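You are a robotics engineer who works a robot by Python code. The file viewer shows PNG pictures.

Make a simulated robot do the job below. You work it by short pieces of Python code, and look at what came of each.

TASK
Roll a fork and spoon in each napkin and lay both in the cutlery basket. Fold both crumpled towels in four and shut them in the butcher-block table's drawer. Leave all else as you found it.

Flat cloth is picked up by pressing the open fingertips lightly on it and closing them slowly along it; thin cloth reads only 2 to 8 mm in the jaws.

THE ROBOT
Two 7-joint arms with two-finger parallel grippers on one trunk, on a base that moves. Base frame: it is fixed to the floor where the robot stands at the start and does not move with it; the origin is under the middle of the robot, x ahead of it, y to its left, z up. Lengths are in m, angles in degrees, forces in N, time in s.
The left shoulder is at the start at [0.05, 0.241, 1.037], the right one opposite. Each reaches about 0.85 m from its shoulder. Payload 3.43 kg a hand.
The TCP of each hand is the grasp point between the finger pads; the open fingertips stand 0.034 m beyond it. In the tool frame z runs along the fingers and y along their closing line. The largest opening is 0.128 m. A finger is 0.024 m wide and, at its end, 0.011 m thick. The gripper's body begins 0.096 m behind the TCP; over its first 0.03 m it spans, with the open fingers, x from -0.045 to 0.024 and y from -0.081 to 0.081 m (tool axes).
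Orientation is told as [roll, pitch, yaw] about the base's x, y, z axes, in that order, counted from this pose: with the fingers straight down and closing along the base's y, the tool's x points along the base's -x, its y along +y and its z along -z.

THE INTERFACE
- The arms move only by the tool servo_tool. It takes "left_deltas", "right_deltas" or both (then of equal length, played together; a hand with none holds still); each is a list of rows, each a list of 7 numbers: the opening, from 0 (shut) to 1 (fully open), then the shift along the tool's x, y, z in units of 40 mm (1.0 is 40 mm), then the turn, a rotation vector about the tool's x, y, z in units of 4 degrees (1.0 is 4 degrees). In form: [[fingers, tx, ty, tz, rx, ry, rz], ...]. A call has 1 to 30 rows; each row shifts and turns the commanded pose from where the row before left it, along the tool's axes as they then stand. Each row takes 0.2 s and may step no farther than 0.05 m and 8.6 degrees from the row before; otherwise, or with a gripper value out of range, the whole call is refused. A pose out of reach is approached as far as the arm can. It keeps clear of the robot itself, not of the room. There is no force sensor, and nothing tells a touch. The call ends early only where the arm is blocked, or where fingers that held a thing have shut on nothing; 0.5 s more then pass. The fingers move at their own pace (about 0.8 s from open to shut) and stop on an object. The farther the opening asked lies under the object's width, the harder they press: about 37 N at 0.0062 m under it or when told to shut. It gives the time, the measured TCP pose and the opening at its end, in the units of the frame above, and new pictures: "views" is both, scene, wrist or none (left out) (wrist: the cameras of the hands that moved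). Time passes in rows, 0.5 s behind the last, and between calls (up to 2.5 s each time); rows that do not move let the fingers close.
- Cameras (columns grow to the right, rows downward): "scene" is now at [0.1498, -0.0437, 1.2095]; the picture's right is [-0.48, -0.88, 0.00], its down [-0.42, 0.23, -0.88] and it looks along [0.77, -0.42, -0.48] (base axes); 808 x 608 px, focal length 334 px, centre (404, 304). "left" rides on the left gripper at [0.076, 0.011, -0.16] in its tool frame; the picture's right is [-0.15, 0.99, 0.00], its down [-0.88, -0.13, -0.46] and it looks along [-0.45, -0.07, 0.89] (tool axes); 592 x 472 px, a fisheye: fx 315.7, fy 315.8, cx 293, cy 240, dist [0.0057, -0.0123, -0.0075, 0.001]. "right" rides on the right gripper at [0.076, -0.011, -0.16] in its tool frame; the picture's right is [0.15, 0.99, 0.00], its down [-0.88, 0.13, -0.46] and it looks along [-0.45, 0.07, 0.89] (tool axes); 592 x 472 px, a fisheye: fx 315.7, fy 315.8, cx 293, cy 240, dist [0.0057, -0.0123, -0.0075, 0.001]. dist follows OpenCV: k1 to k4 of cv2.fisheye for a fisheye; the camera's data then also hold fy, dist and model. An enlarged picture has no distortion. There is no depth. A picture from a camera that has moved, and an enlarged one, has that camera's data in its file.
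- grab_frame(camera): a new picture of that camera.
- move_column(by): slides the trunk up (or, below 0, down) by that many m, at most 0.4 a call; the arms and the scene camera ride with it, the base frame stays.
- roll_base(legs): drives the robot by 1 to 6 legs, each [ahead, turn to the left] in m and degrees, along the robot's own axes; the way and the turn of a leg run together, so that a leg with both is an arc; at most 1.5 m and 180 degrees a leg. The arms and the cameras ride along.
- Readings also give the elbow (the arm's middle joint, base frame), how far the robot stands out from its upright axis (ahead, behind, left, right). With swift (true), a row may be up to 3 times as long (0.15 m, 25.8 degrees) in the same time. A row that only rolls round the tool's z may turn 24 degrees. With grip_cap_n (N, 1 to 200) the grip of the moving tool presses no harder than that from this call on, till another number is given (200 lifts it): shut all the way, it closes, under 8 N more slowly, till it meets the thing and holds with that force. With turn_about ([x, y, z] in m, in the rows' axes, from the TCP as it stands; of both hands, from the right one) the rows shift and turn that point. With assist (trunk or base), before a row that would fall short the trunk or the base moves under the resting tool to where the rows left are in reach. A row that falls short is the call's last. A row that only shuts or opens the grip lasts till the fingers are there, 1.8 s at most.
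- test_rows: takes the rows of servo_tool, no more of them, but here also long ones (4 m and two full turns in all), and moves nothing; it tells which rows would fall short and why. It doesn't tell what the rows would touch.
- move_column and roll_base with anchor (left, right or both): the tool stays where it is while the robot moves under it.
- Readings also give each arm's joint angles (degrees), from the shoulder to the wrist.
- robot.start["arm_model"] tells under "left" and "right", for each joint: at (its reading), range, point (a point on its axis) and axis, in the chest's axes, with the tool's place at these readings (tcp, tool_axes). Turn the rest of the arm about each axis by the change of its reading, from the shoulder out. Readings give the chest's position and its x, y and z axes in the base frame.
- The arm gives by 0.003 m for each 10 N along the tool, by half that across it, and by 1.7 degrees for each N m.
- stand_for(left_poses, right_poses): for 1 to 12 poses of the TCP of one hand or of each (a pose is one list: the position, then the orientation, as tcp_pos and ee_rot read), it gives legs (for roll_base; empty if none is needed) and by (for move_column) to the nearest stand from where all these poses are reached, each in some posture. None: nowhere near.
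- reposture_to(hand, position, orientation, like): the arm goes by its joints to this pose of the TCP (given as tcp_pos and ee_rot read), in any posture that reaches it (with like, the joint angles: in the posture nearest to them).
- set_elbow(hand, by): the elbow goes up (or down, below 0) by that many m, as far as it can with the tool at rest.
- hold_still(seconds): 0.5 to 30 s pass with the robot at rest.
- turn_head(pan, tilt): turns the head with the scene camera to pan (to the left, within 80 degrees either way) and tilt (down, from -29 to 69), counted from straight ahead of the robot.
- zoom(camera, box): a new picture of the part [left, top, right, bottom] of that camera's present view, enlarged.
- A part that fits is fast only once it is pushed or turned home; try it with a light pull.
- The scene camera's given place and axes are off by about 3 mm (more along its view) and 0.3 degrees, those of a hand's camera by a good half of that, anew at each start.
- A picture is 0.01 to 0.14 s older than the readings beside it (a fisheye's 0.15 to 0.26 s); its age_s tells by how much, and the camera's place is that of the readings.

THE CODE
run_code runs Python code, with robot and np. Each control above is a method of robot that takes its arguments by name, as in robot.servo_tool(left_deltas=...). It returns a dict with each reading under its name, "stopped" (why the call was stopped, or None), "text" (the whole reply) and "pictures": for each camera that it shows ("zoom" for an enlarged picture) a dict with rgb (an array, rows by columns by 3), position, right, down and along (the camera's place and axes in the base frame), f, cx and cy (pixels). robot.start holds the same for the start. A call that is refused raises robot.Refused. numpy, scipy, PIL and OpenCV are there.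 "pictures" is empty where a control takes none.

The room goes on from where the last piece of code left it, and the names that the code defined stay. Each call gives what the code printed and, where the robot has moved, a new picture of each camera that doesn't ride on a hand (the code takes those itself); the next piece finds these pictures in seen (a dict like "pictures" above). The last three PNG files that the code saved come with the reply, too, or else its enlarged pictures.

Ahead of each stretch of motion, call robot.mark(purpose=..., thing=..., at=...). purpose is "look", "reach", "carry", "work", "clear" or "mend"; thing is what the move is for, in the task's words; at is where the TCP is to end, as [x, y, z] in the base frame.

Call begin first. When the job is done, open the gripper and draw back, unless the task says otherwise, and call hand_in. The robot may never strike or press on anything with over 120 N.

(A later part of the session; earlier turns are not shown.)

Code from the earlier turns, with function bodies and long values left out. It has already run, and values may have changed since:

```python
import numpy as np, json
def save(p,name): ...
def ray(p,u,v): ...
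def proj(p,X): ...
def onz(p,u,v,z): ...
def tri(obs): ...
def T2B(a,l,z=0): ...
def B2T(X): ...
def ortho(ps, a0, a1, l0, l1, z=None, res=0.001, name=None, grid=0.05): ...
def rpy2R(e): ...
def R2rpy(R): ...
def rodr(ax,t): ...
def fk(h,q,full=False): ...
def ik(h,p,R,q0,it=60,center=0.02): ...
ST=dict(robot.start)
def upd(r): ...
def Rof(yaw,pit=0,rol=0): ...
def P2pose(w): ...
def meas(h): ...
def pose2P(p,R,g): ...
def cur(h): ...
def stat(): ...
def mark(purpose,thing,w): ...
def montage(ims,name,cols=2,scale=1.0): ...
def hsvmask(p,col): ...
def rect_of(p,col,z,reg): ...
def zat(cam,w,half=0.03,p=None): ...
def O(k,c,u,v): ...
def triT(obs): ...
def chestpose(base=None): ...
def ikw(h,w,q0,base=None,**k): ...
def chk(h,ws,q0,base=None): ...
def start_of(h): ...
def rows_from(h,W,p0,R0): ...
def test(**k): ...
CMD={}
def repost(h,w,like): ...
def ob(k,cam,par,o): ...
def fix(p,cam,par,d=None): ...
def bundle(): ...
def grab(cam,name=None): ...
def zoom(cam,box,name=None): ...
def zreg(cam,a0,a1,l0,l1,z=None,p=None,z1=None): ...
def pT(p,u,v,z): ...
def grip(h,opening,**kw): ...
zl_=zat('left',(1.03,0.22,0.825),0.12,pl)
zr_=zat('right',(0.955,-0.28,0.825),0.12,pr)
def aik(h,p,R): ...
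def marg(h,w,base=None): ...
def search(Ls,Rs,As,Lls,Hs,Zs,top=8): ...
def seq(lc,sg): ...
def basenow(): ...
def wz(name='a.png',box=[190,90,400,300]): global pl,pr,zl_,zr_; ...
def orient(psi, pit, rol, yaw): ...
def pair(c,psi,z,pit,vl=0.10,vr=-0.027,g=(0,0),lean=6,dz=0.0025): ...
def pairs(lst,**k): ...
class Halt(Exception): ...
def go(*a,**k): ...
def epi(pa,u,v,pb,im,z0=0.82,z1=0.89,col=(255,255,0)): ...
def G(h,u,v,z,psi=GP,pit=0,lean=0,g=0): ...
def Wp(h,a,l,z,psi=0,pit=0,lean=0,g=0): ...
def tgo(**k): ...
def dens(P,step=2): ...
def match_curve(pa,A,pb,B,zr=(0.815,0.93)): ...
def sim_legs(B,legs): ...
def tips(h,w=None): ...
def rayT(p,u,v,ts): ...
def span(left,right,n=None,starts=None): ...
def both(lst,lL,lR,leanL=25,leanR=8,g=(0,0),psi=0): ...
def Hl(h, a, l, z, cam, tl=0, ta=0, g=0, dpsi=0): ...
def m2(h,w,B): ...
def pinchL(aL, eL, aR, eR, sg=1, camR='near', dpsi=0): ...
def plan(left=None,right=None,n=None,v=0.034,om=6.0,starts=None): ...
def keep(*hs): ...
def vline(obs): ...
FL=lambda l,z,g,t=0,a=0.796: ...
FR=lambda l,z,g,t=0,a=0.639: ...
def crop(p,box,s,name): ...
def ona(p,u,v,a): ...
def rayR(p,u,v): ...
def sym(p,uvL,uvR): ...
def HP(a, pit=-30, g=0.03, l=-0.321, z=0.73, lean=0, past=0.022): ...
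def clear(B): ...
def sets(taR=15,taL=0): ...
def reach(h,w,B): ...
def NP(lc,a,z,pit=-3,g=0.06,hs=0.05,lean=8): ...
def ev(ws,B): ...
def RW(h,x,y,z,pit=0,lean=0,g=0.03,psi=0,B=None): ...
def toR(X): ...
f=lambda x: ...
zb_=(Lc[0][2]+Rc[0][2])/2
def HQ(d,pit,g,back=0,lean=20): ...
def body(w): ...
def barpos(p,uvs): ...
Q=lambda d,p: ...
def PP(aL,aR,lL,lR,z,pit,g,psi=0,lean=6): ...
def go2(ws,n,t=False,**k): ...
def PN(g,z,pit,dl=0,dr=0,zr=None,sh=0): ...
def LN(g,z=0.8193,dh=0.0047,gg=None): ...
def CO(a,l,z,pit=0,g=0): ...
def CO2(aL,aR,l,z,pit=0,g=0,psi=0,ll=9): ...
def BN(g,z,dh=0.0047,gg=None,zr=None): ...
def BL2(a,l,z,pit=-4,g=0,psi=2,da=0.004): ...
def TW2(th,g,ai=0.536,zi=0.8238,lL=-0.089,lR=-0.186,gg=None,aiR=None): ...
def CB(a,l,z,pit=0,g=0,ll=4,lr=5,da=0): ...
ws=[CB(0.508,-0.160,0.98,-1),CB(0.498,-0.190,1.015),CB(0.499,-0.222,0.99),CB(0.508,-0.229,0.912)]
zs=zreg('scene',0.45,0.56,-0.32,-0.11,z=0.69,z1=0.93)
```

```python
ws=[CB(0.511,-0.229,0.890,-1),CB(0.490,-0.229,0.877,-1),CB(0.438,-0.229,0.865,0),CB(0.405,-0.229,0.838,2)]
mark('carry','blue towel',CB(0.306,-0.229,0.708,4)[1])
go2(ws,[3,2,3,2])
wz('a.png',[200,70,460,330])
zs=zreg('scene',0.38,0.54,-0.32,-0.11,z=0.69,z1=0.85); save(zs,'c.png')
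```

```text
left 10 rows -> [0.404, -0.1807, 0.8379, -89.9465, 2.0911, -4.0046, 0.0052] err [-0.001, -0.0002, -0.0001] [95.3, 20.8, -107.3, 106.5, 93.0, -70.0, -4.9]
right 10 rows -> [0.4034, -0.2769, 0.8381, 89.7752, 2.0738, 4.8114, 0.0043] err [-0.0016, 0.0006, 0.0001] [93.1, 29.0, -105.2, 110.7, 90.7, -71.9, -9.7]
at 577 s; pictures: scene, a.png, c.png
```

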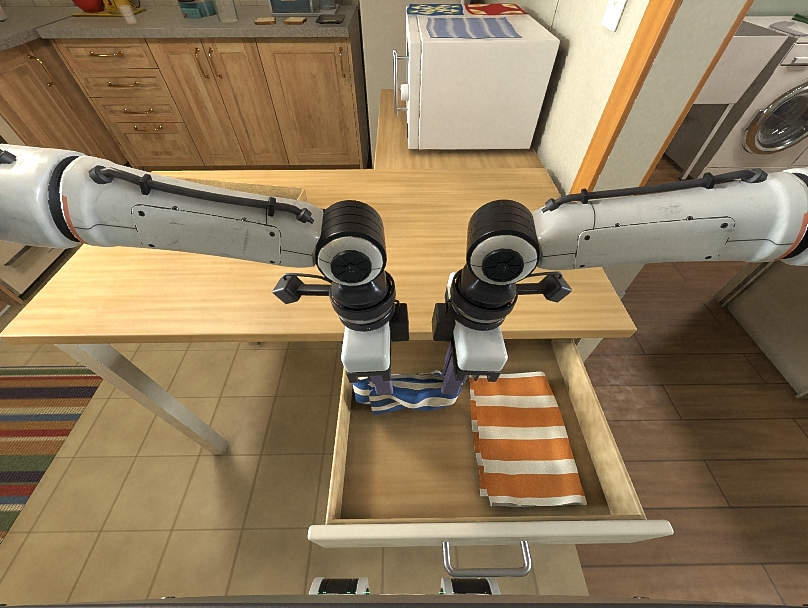

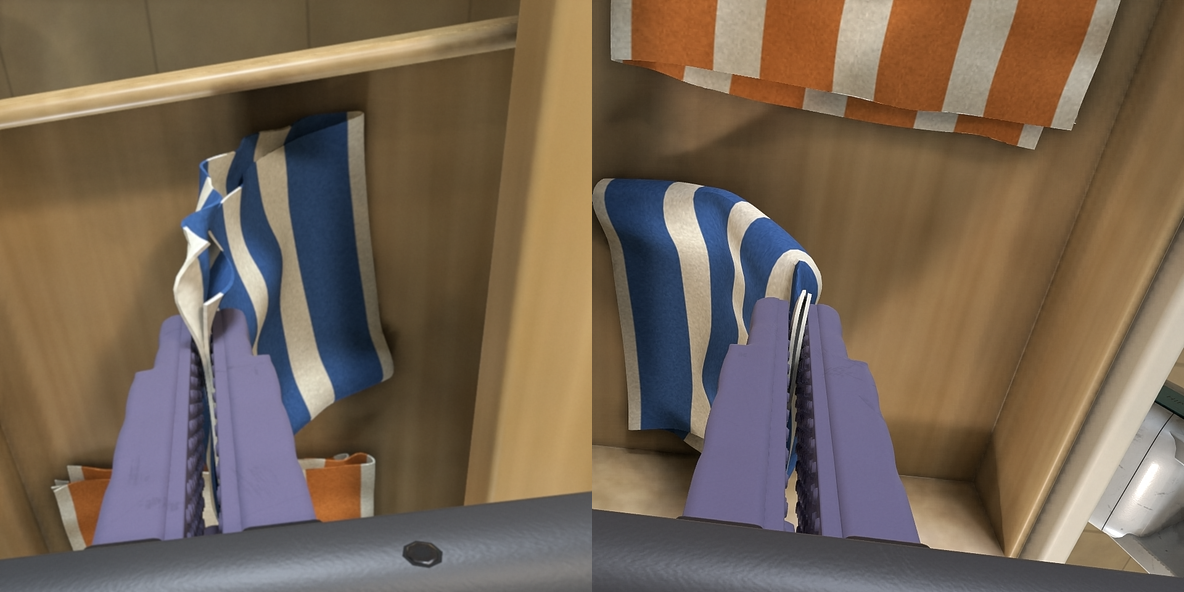

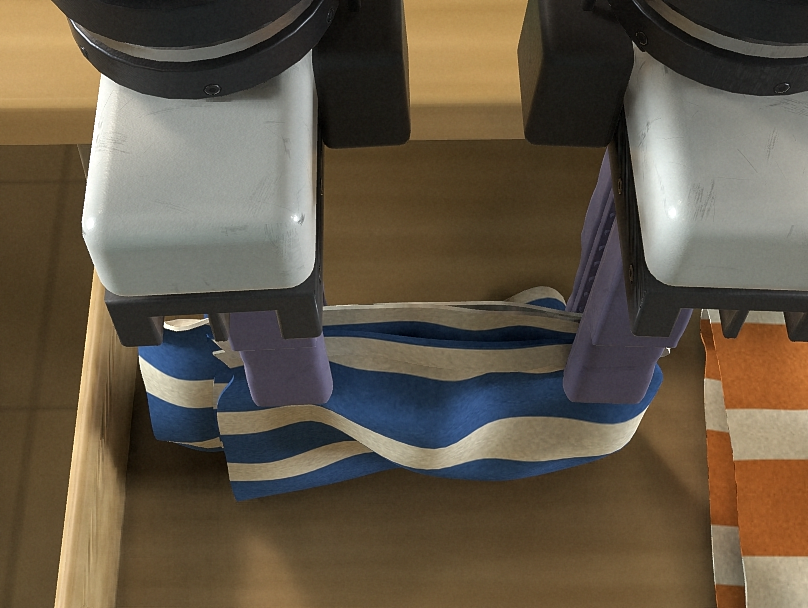

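```python
print(pT(zl_,363,112,0.703),pT(zr_,597-592,190,0.71))
ws=[CB(0.348,-0.229,0.775,3),CB(0.311,-0.229,0.727,2),CB(0.299,-0.229,0.708,2)]
mark('carry','blue towel',ws[-1][1])
go2(ws,[4,3,2])
wz('a.png',[130,40,470,380])
zs=zreg('scene',0.25,0.54,-0.33,-0.10,z=0.69,z1=0.72); save(zs,'c.png')
```

```text
[ 0.4877 -0.1291  0.703 ] [ 0.5009 -0.2827  0.71  ]
left 9 rows -> [0.298, -0.1812, 0.7087, -89.8463, 2.0841, -4.0083, 0.0052] err [-0.001, -0.0007, 0.0007] [81.5, 15.5, -120.8, 115.3, 67.4, -60.2, 18.1]
right 9 rows -> [0.2983, -0.2763, 0.7104, 89.8418, 1.6808, 4.8067, 0.0047] err [-0.0007, 0.0012, 0.0024] [78.2, 26.2, -118.2, 120.4, 63.0, -62.9, 11.5]
at 579 s; pictures: scene, a.png, c.png
```

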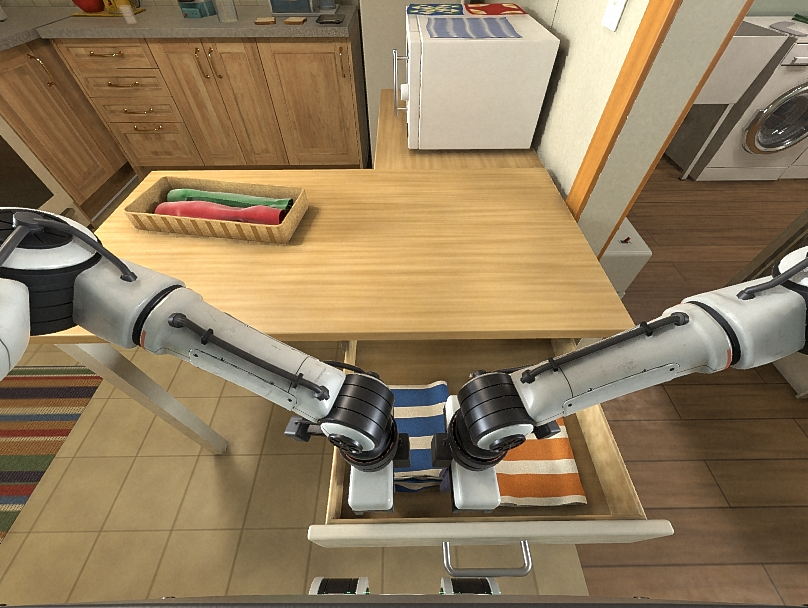

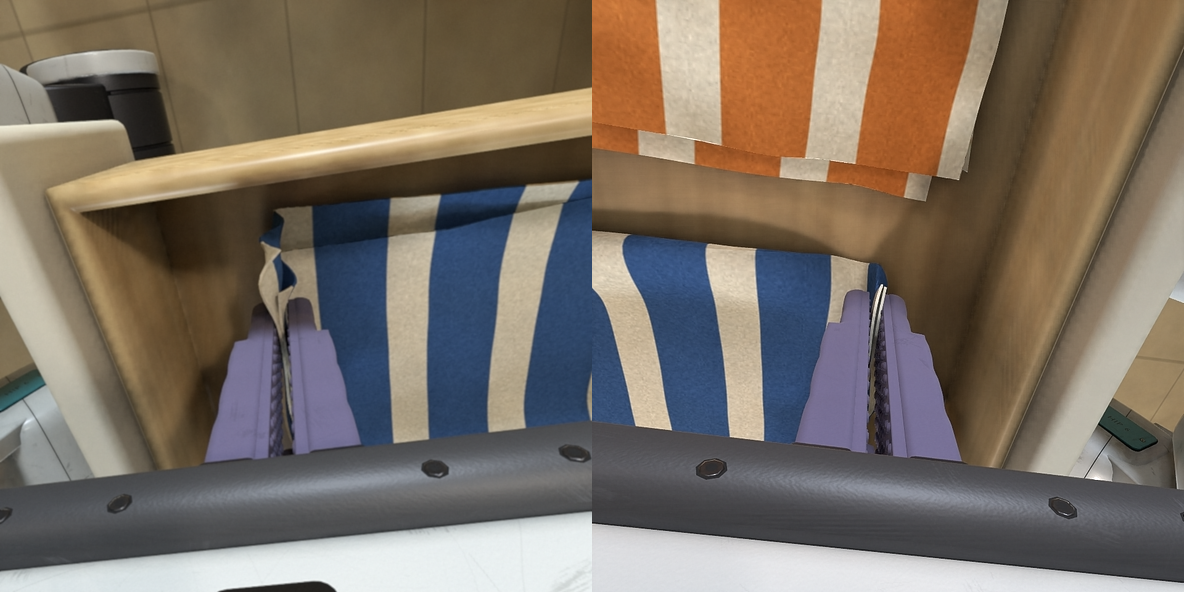

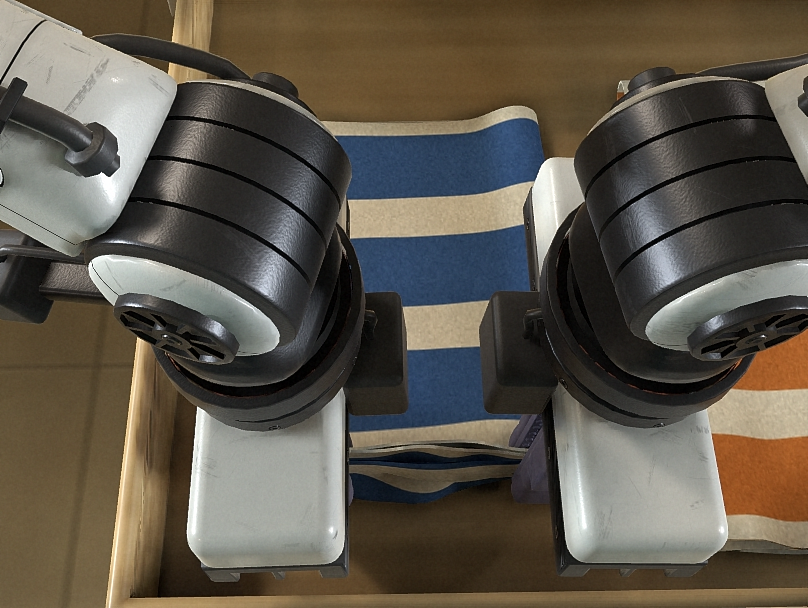

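```python
ws=[CB(0.287,-0.229,0.711,3,0.028),CB(0.282,-0.229,0.718,4,0.026),CB(0.277,-0.229,0.735,5,0.018),CB(0.282,-0.229,0.775,6,0.018)]
mark('clear','blue towel',ws[-1][1])
go2(ws,[4,2,2,3])
wz('a.png',[130,40,470,380])
zs=zreg('scene',0.24,0.54,-0.33,-0.10,z=0.69,z1=0.72); save(zs,'c.png')
```

```text
left 11 rows -> [0.2813, -0.181, 0.775, -89.7313, 5.9652, -4.1506, 0.0182] err [-0.0007, -0.0005, -0.0] [87.7, 18.4, -114.1, 121.9, 79.2, -64.7, 16.1]
right 11 rows -> [0.2806, -0.2773, 0.7754, 89.8163, 5.8613, 5.0453, 0.0176] err [-0.0014, 0.0002, 0.0004] [85.3, 28.8, -113.1, 127.1, 75.9, -66.7, 9.9]
at 582 s; pictures: scene, a.png, c.png
```

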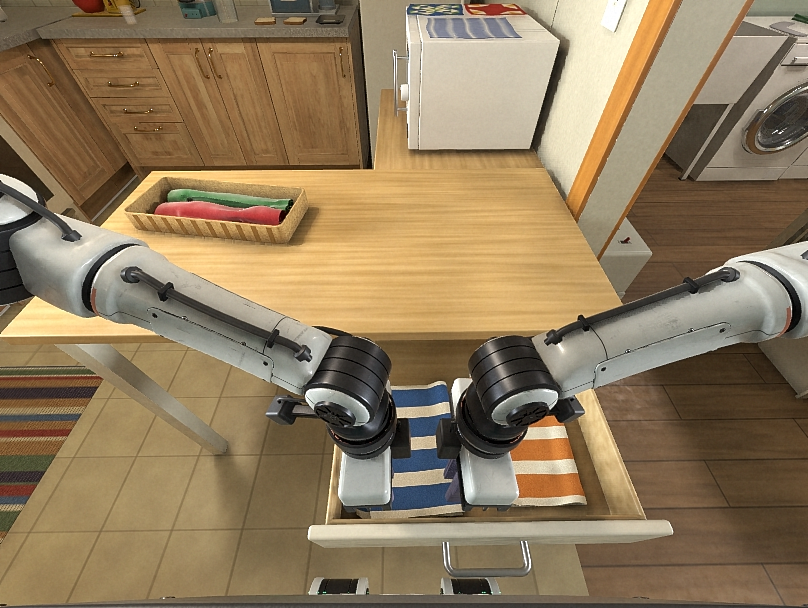

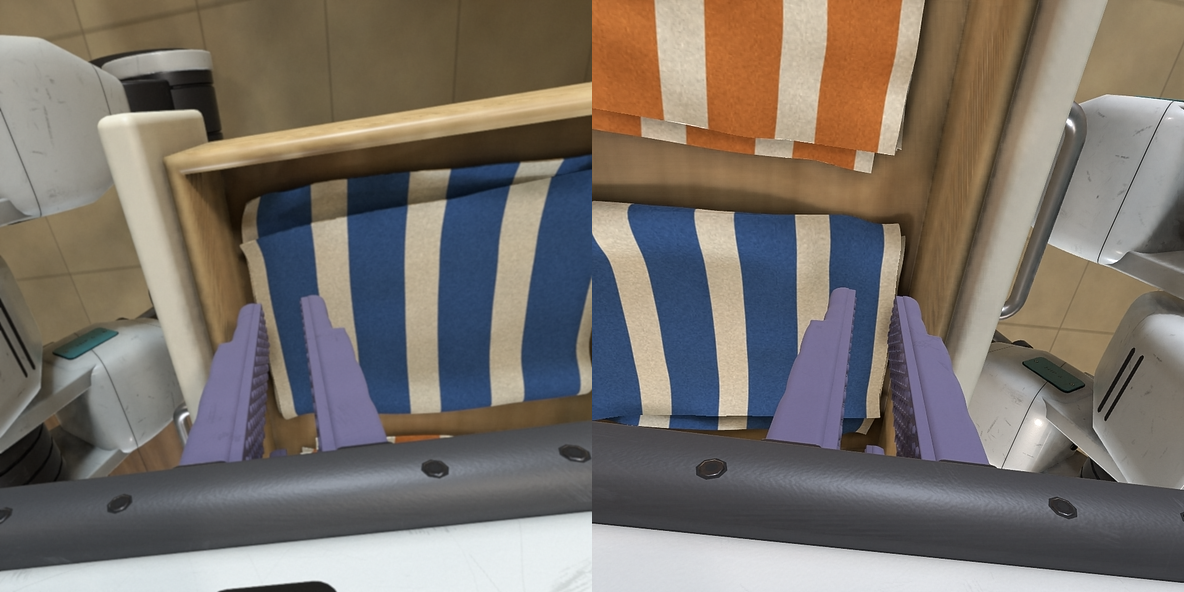

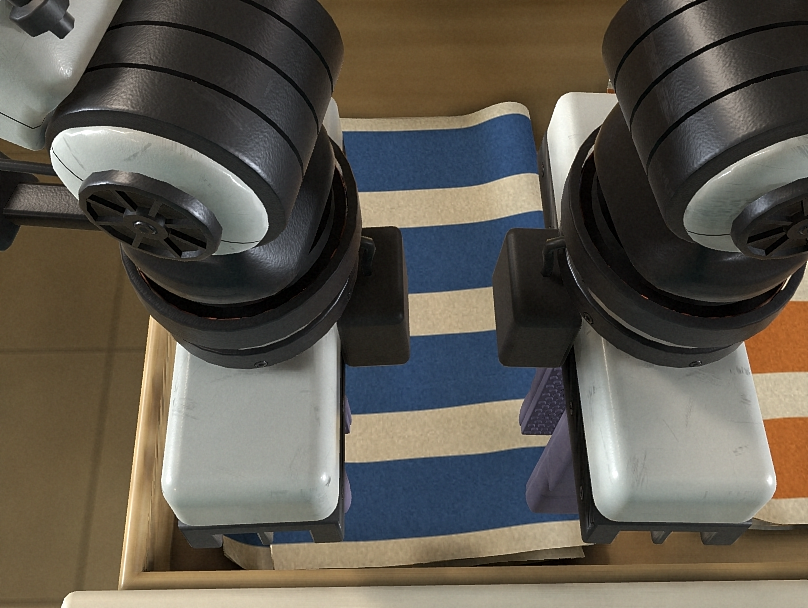

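```python
hs_=zoom('scene',[425,525,550,600]); 
ps=grab('scene'); print('bar',pT(ps,487,572,zb_),pT(ps,447,560,zb_),pT(ps,526,560,zb_))
Rs=[Wp('right',0.278,-0.305,0.825,0,8,24,0.022),Wp('right',0.225,-0.340,0.826,0,8,42,0.024),Wp('right',0.186,-0.342,0.795,0,8,44,0.024),Wp('right',0.184,-0.326,0.748,0,6,31,0.024)]
Ls=[Wp('left',0.292,-0.165,0.83,0,6,6,0.04),Wp('left',0.33,-0.10,0.885,0,4,8,0.07),Wp('left',0.365,-0.03,0.925,0,2,8,0.105),Wp('left',0.38,0.0,0.94,0,0,8,0.128)]
mark('reach','drawer',HQ(0.3235,6,0))
tgo(left=Ls,right=Rs,n=[4,4,3,3],starts=keep())
zo=zreg('scene',0.24,0.54,-0.53,-0.10,z=0.69,z1=0.72); save(zo,'b.png'); ortho(zo,0.23,0.53,-0.54,-0.09,z=0.70,res=0.0005,name='c.png')
pl=grab('left'); z=zoom('right',[170,80,420,330]); montage([z],'a.png')
```

```text
bar [ 0.1867 -0.3176  0.726 ] [ 0.2004 -0.2648  0.726 ] [ 0.1988 -0.3736  0.726 ]
left 14 rows -> [0.3786, -0.0005, 0.9402, -90.1443, 0.3175, -8.1993, 0.128] err [-0.0014, -0.0005, 0.0002] [108.7, 62.5, -103.0, 127.1, 102.9, -80.6, -26.3]
right 14 rows -> [0.1825, -0.3249, 0.7484, 89.813, 6.0048, 30.911, 0.0247] err [-0.0015, 0.0011, 0.0004] [64.7, 69.8, -120.8, 142.2, 50.8, -37.9, -11.0]
at 585 s; pictures: scene, b.png, c.png, a.png
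```

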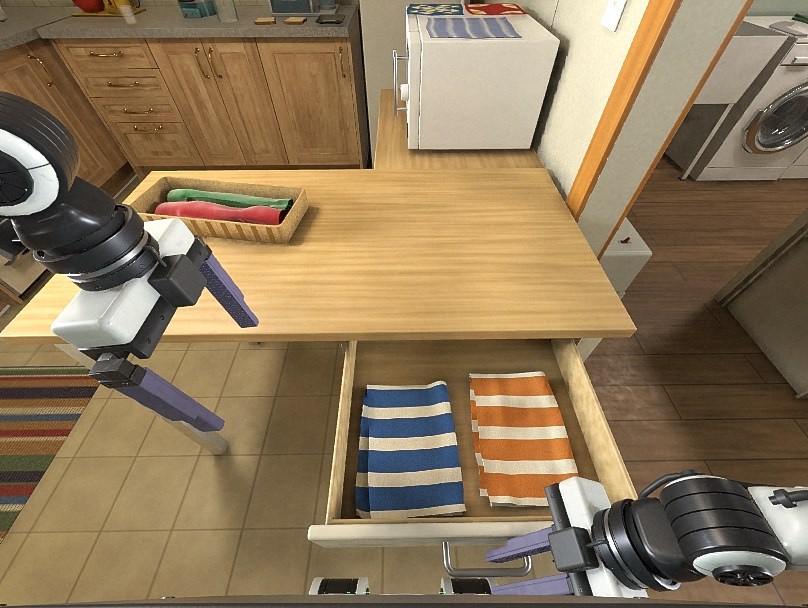

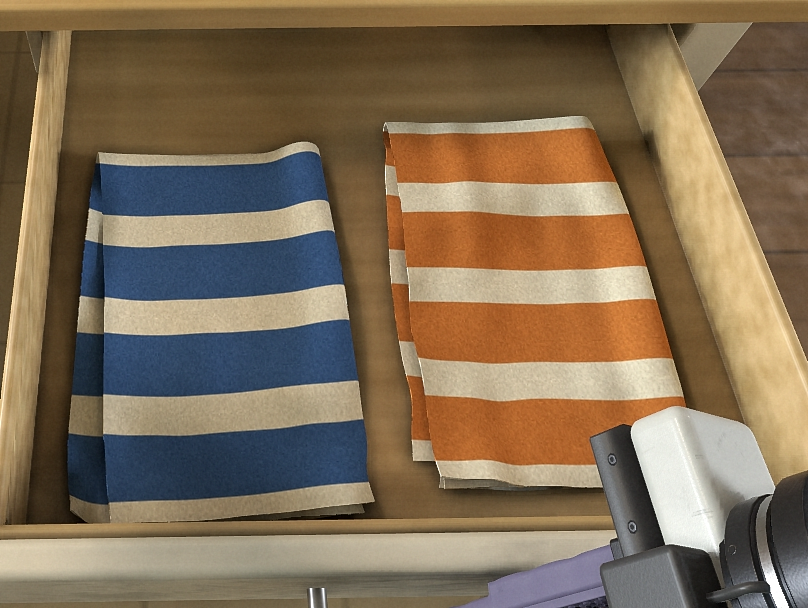

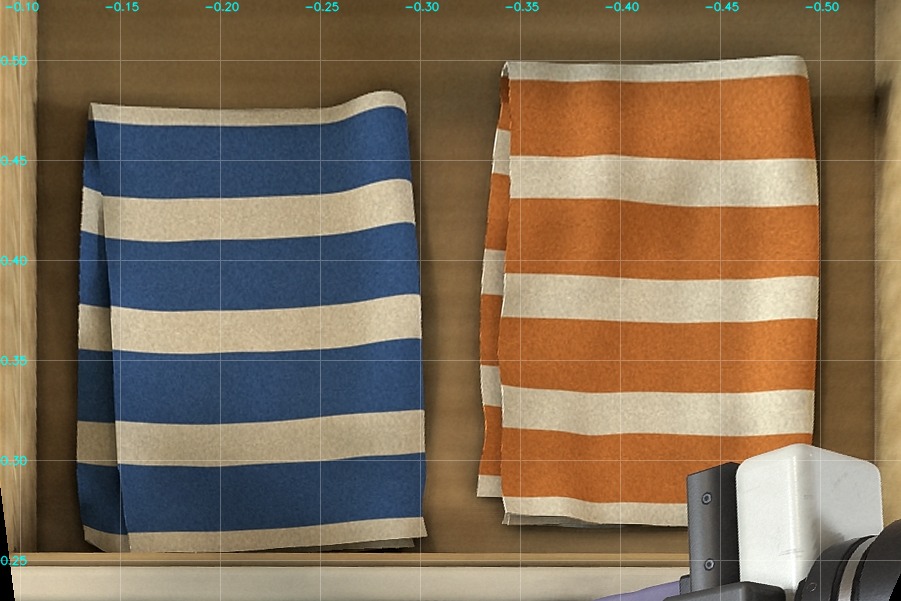

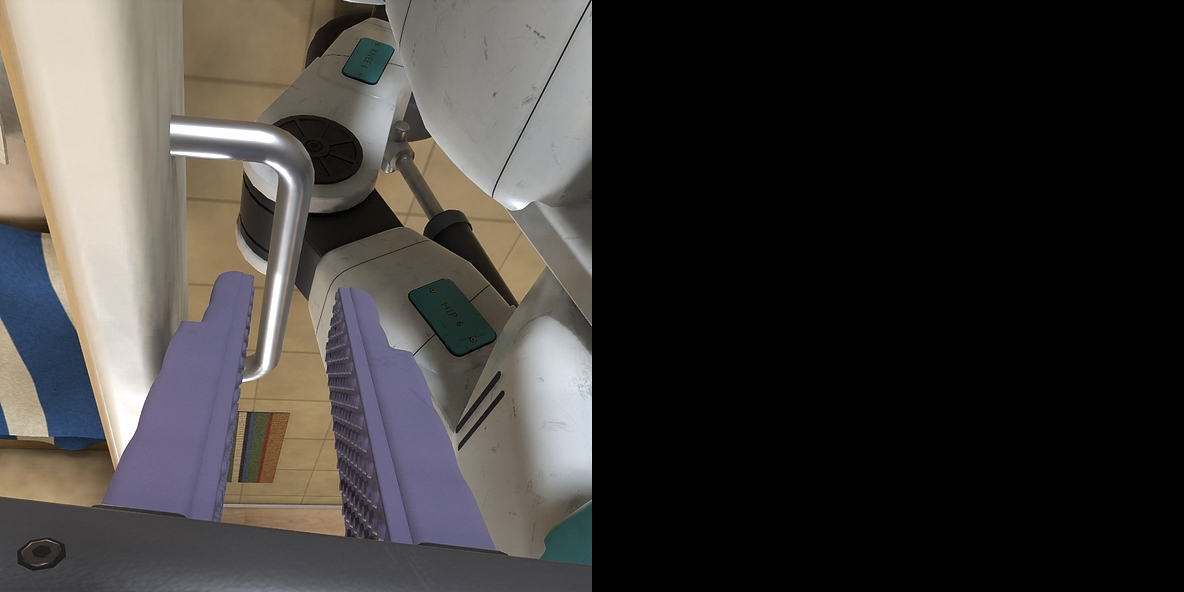

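```python
mark('reach','drawer',HQ(0.322,6,0))
tgo(right=[HQ(0.322,6,0.024,back=0.001)],n=[3],starts=keep('right')); grip('right',0)
Q=lambda d,p:HQ(d,p,0,back=0.001)
mark('work','drawer',Q(0,-36))
tgo(right=[Q(0.29,3),Q(0.21,-5),Q(0.13,-15),Q(0.07,-26),Q(0.02,-34)],n=[3,4,4,3,4],starts=keep('right'))
zs=zoom('scene',[320,320,620,420],'a.png')
```

```text
right 3 rows -> [0.1826, -0.3154, 0.7137, 89.6316, 5.7962, 20.0469, 0.0241] err [-0.0025, 0.0013, 0.0017] [59.6, 54.8, -116.9, 139.4, 41.3, -53.6, 5.7]
grip [0.0097]
right 18 rows -> [0.4863, -0.3163, 0.7145, 90.4514, -32.981, 20.346, 0.0097] err [-0.0102, 0.0005, 0.0001] [62.3, 47.5, -105.9, 112.5, 19.0, -41.2, 1.0]
at 591 s; pictures: scene, a.png
```

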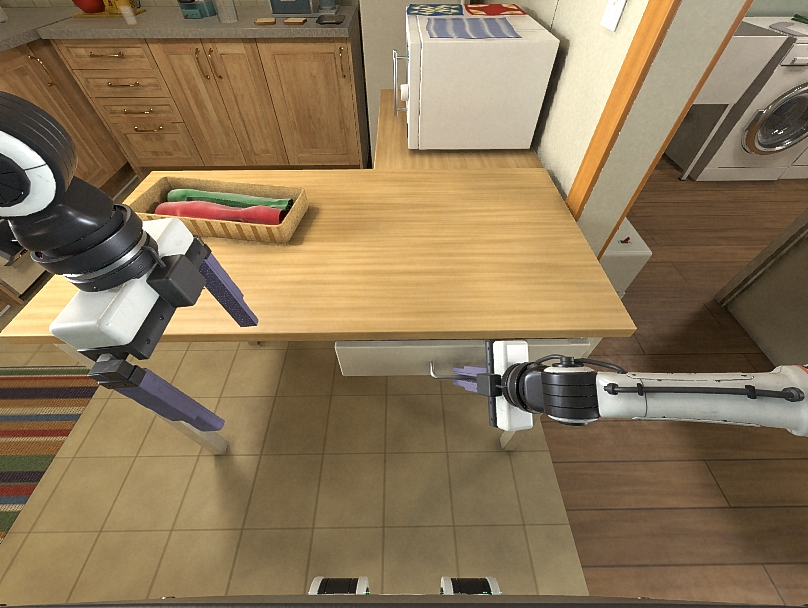

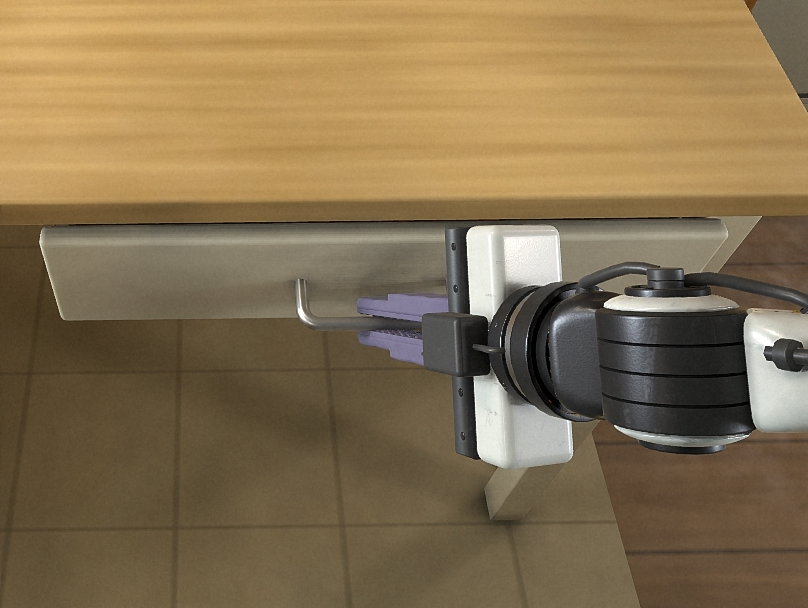

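```python
tgo(right=[Q(-0.003,-37),Q(-0.013,-38)],n=[3,3],starts={'right':CMD['right'].copy()})
print('home tip pose',np.round(Q(0,-38)[:3],4))
hs2=zoom('scene',[405,320,515,390],'a.png')
print(proj(hs2,np.array([T2B(0.5085,-0.2636,0.726),T2B(0.5444,-0.2638,0.726)])).round(0))
```

```text
right 6 rows -> [0.5195, -0.3163, 0.715, 90.4439, -36.8113, 20.3648, 0.0097] err [-0.0107, 0.0005, 0.0001] [62.2, 45.4, -105.4, 107.3, 15.4, -38.4, 2.1]
home tip pose [ 0.5172 -0.3168  0.7149]
[[192. 367.]
 [184. 254.]]
at 592 s; pictures: scene, a.png
```

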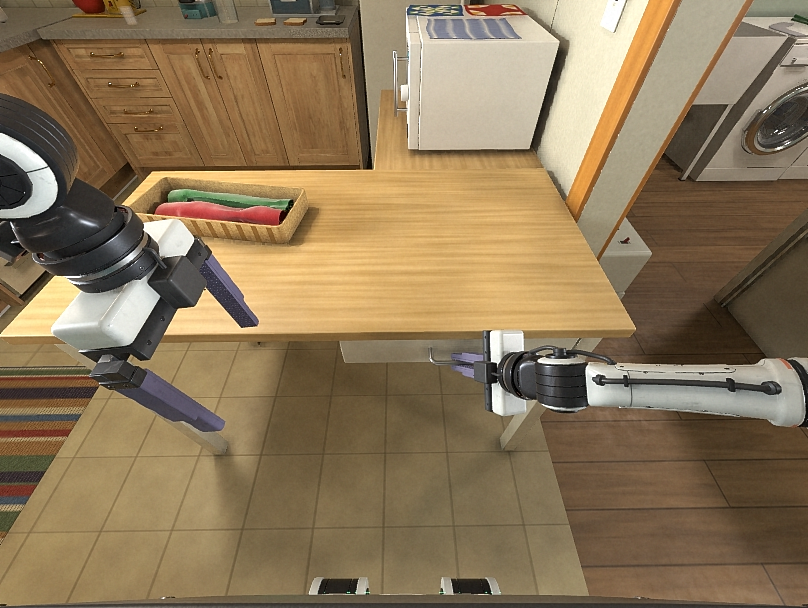

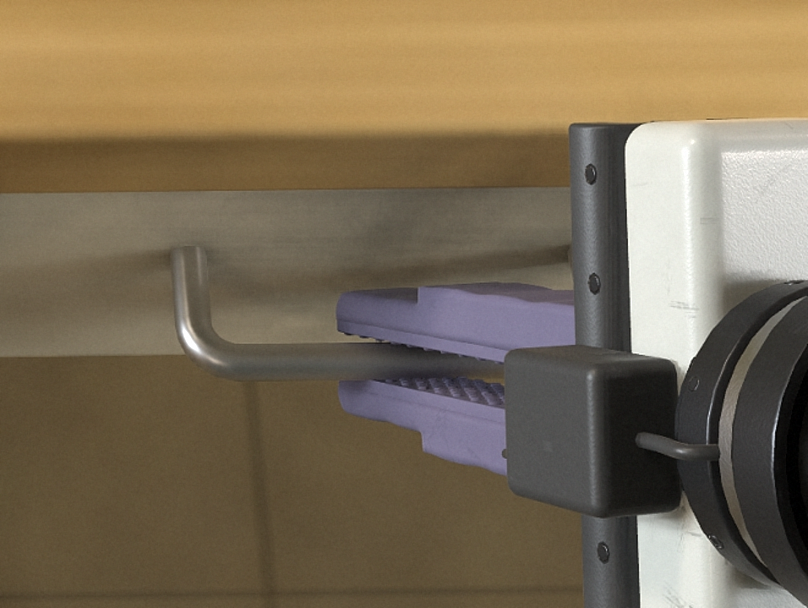

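```python
r0=HQ(-0.002,-37.5,0.012,back=0.001); r1=HQ(-0.001,-37.5,0.024,back=0.004)
end=Wp('right',0.39,-0.41,0.90,0,-5,10,0.128)
mark('clear','drawer',end)
tgo(right=[r0,r1,r1,HQ(0,-37,0.028,back=0.055),Wp('right',0.43,-0.37,0.825,0,-22,15,0.07),end],n=[1,1,1,3,3,4],starts={'right':CMD['right'].copy()})
hs3=zoom('scene',[405,320,515,390],'a.png')
zk=zreg('scene',0.74,1.0,0.0,0.43,z=0.82,z1=0.88); save(zk,'b.png')
print(pT(hs3,188,251,0.726), ST['left_grip_width'],ST['right_grip_width'])
```

```text
right 13 rows -> [0.3888, -0.4098, 0.9012, 90.0872, -5.2058, 9.9495, 0.1276] err [-0.0012, 0.0002, 0.0012] [96.9, 63.9, -98.4, 129.5, 90.6, -75.2, -25.9]
[ 0.5456 -0.2648  0.726 ] 0.128 0.1276
at 595 s; pictures: scene, a.png, b.png
```

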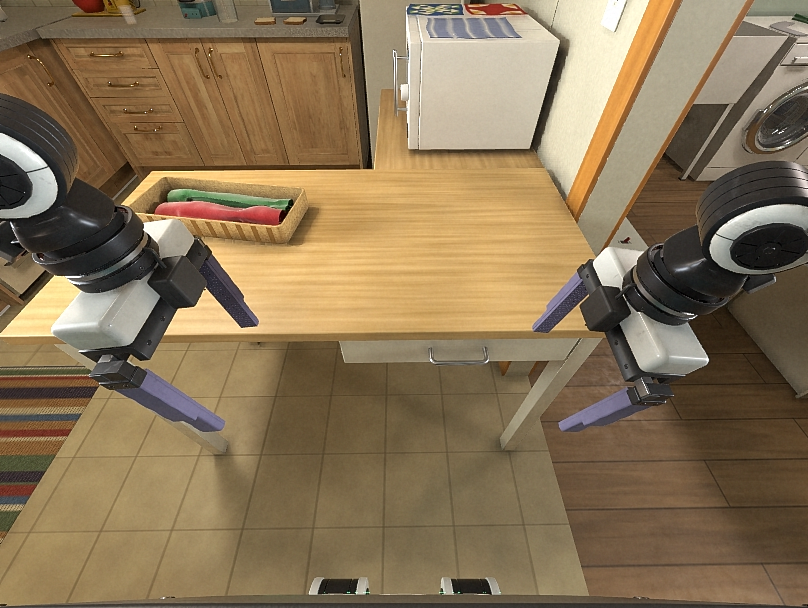

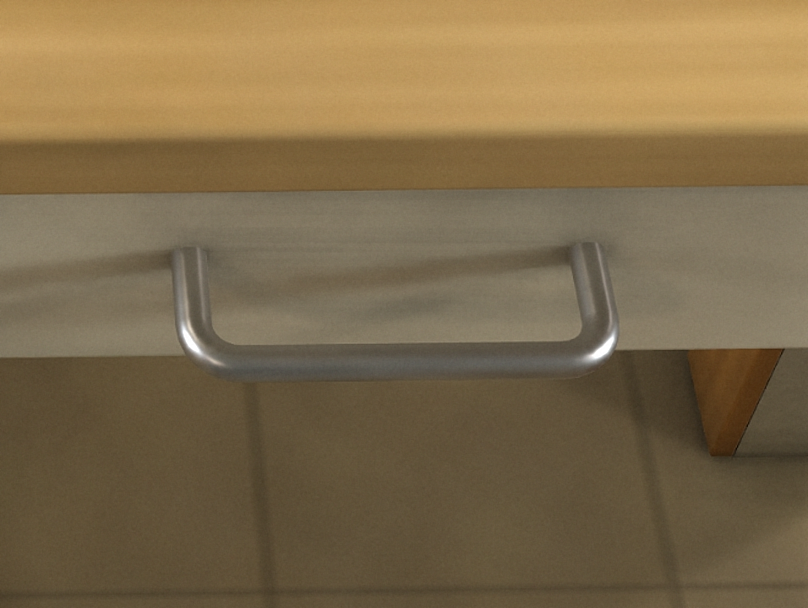

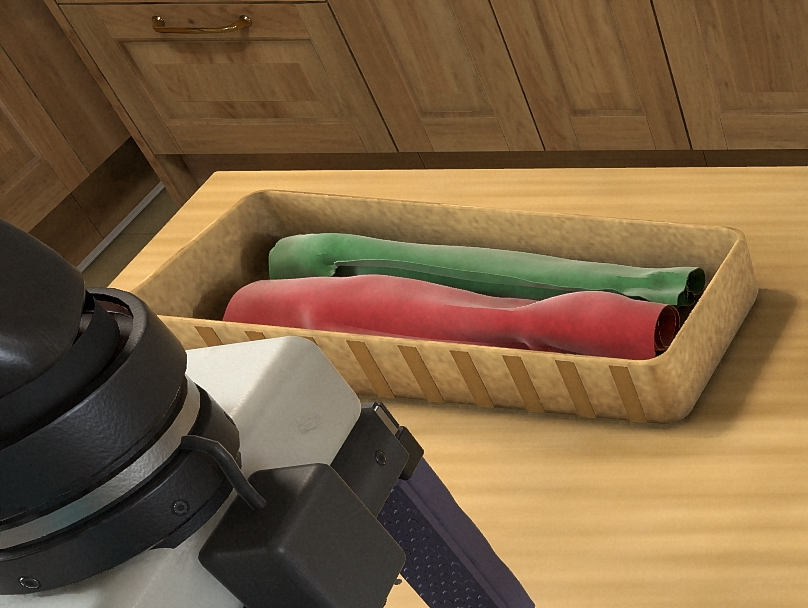

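Request:
hand_in()

```text
Handed in.
```

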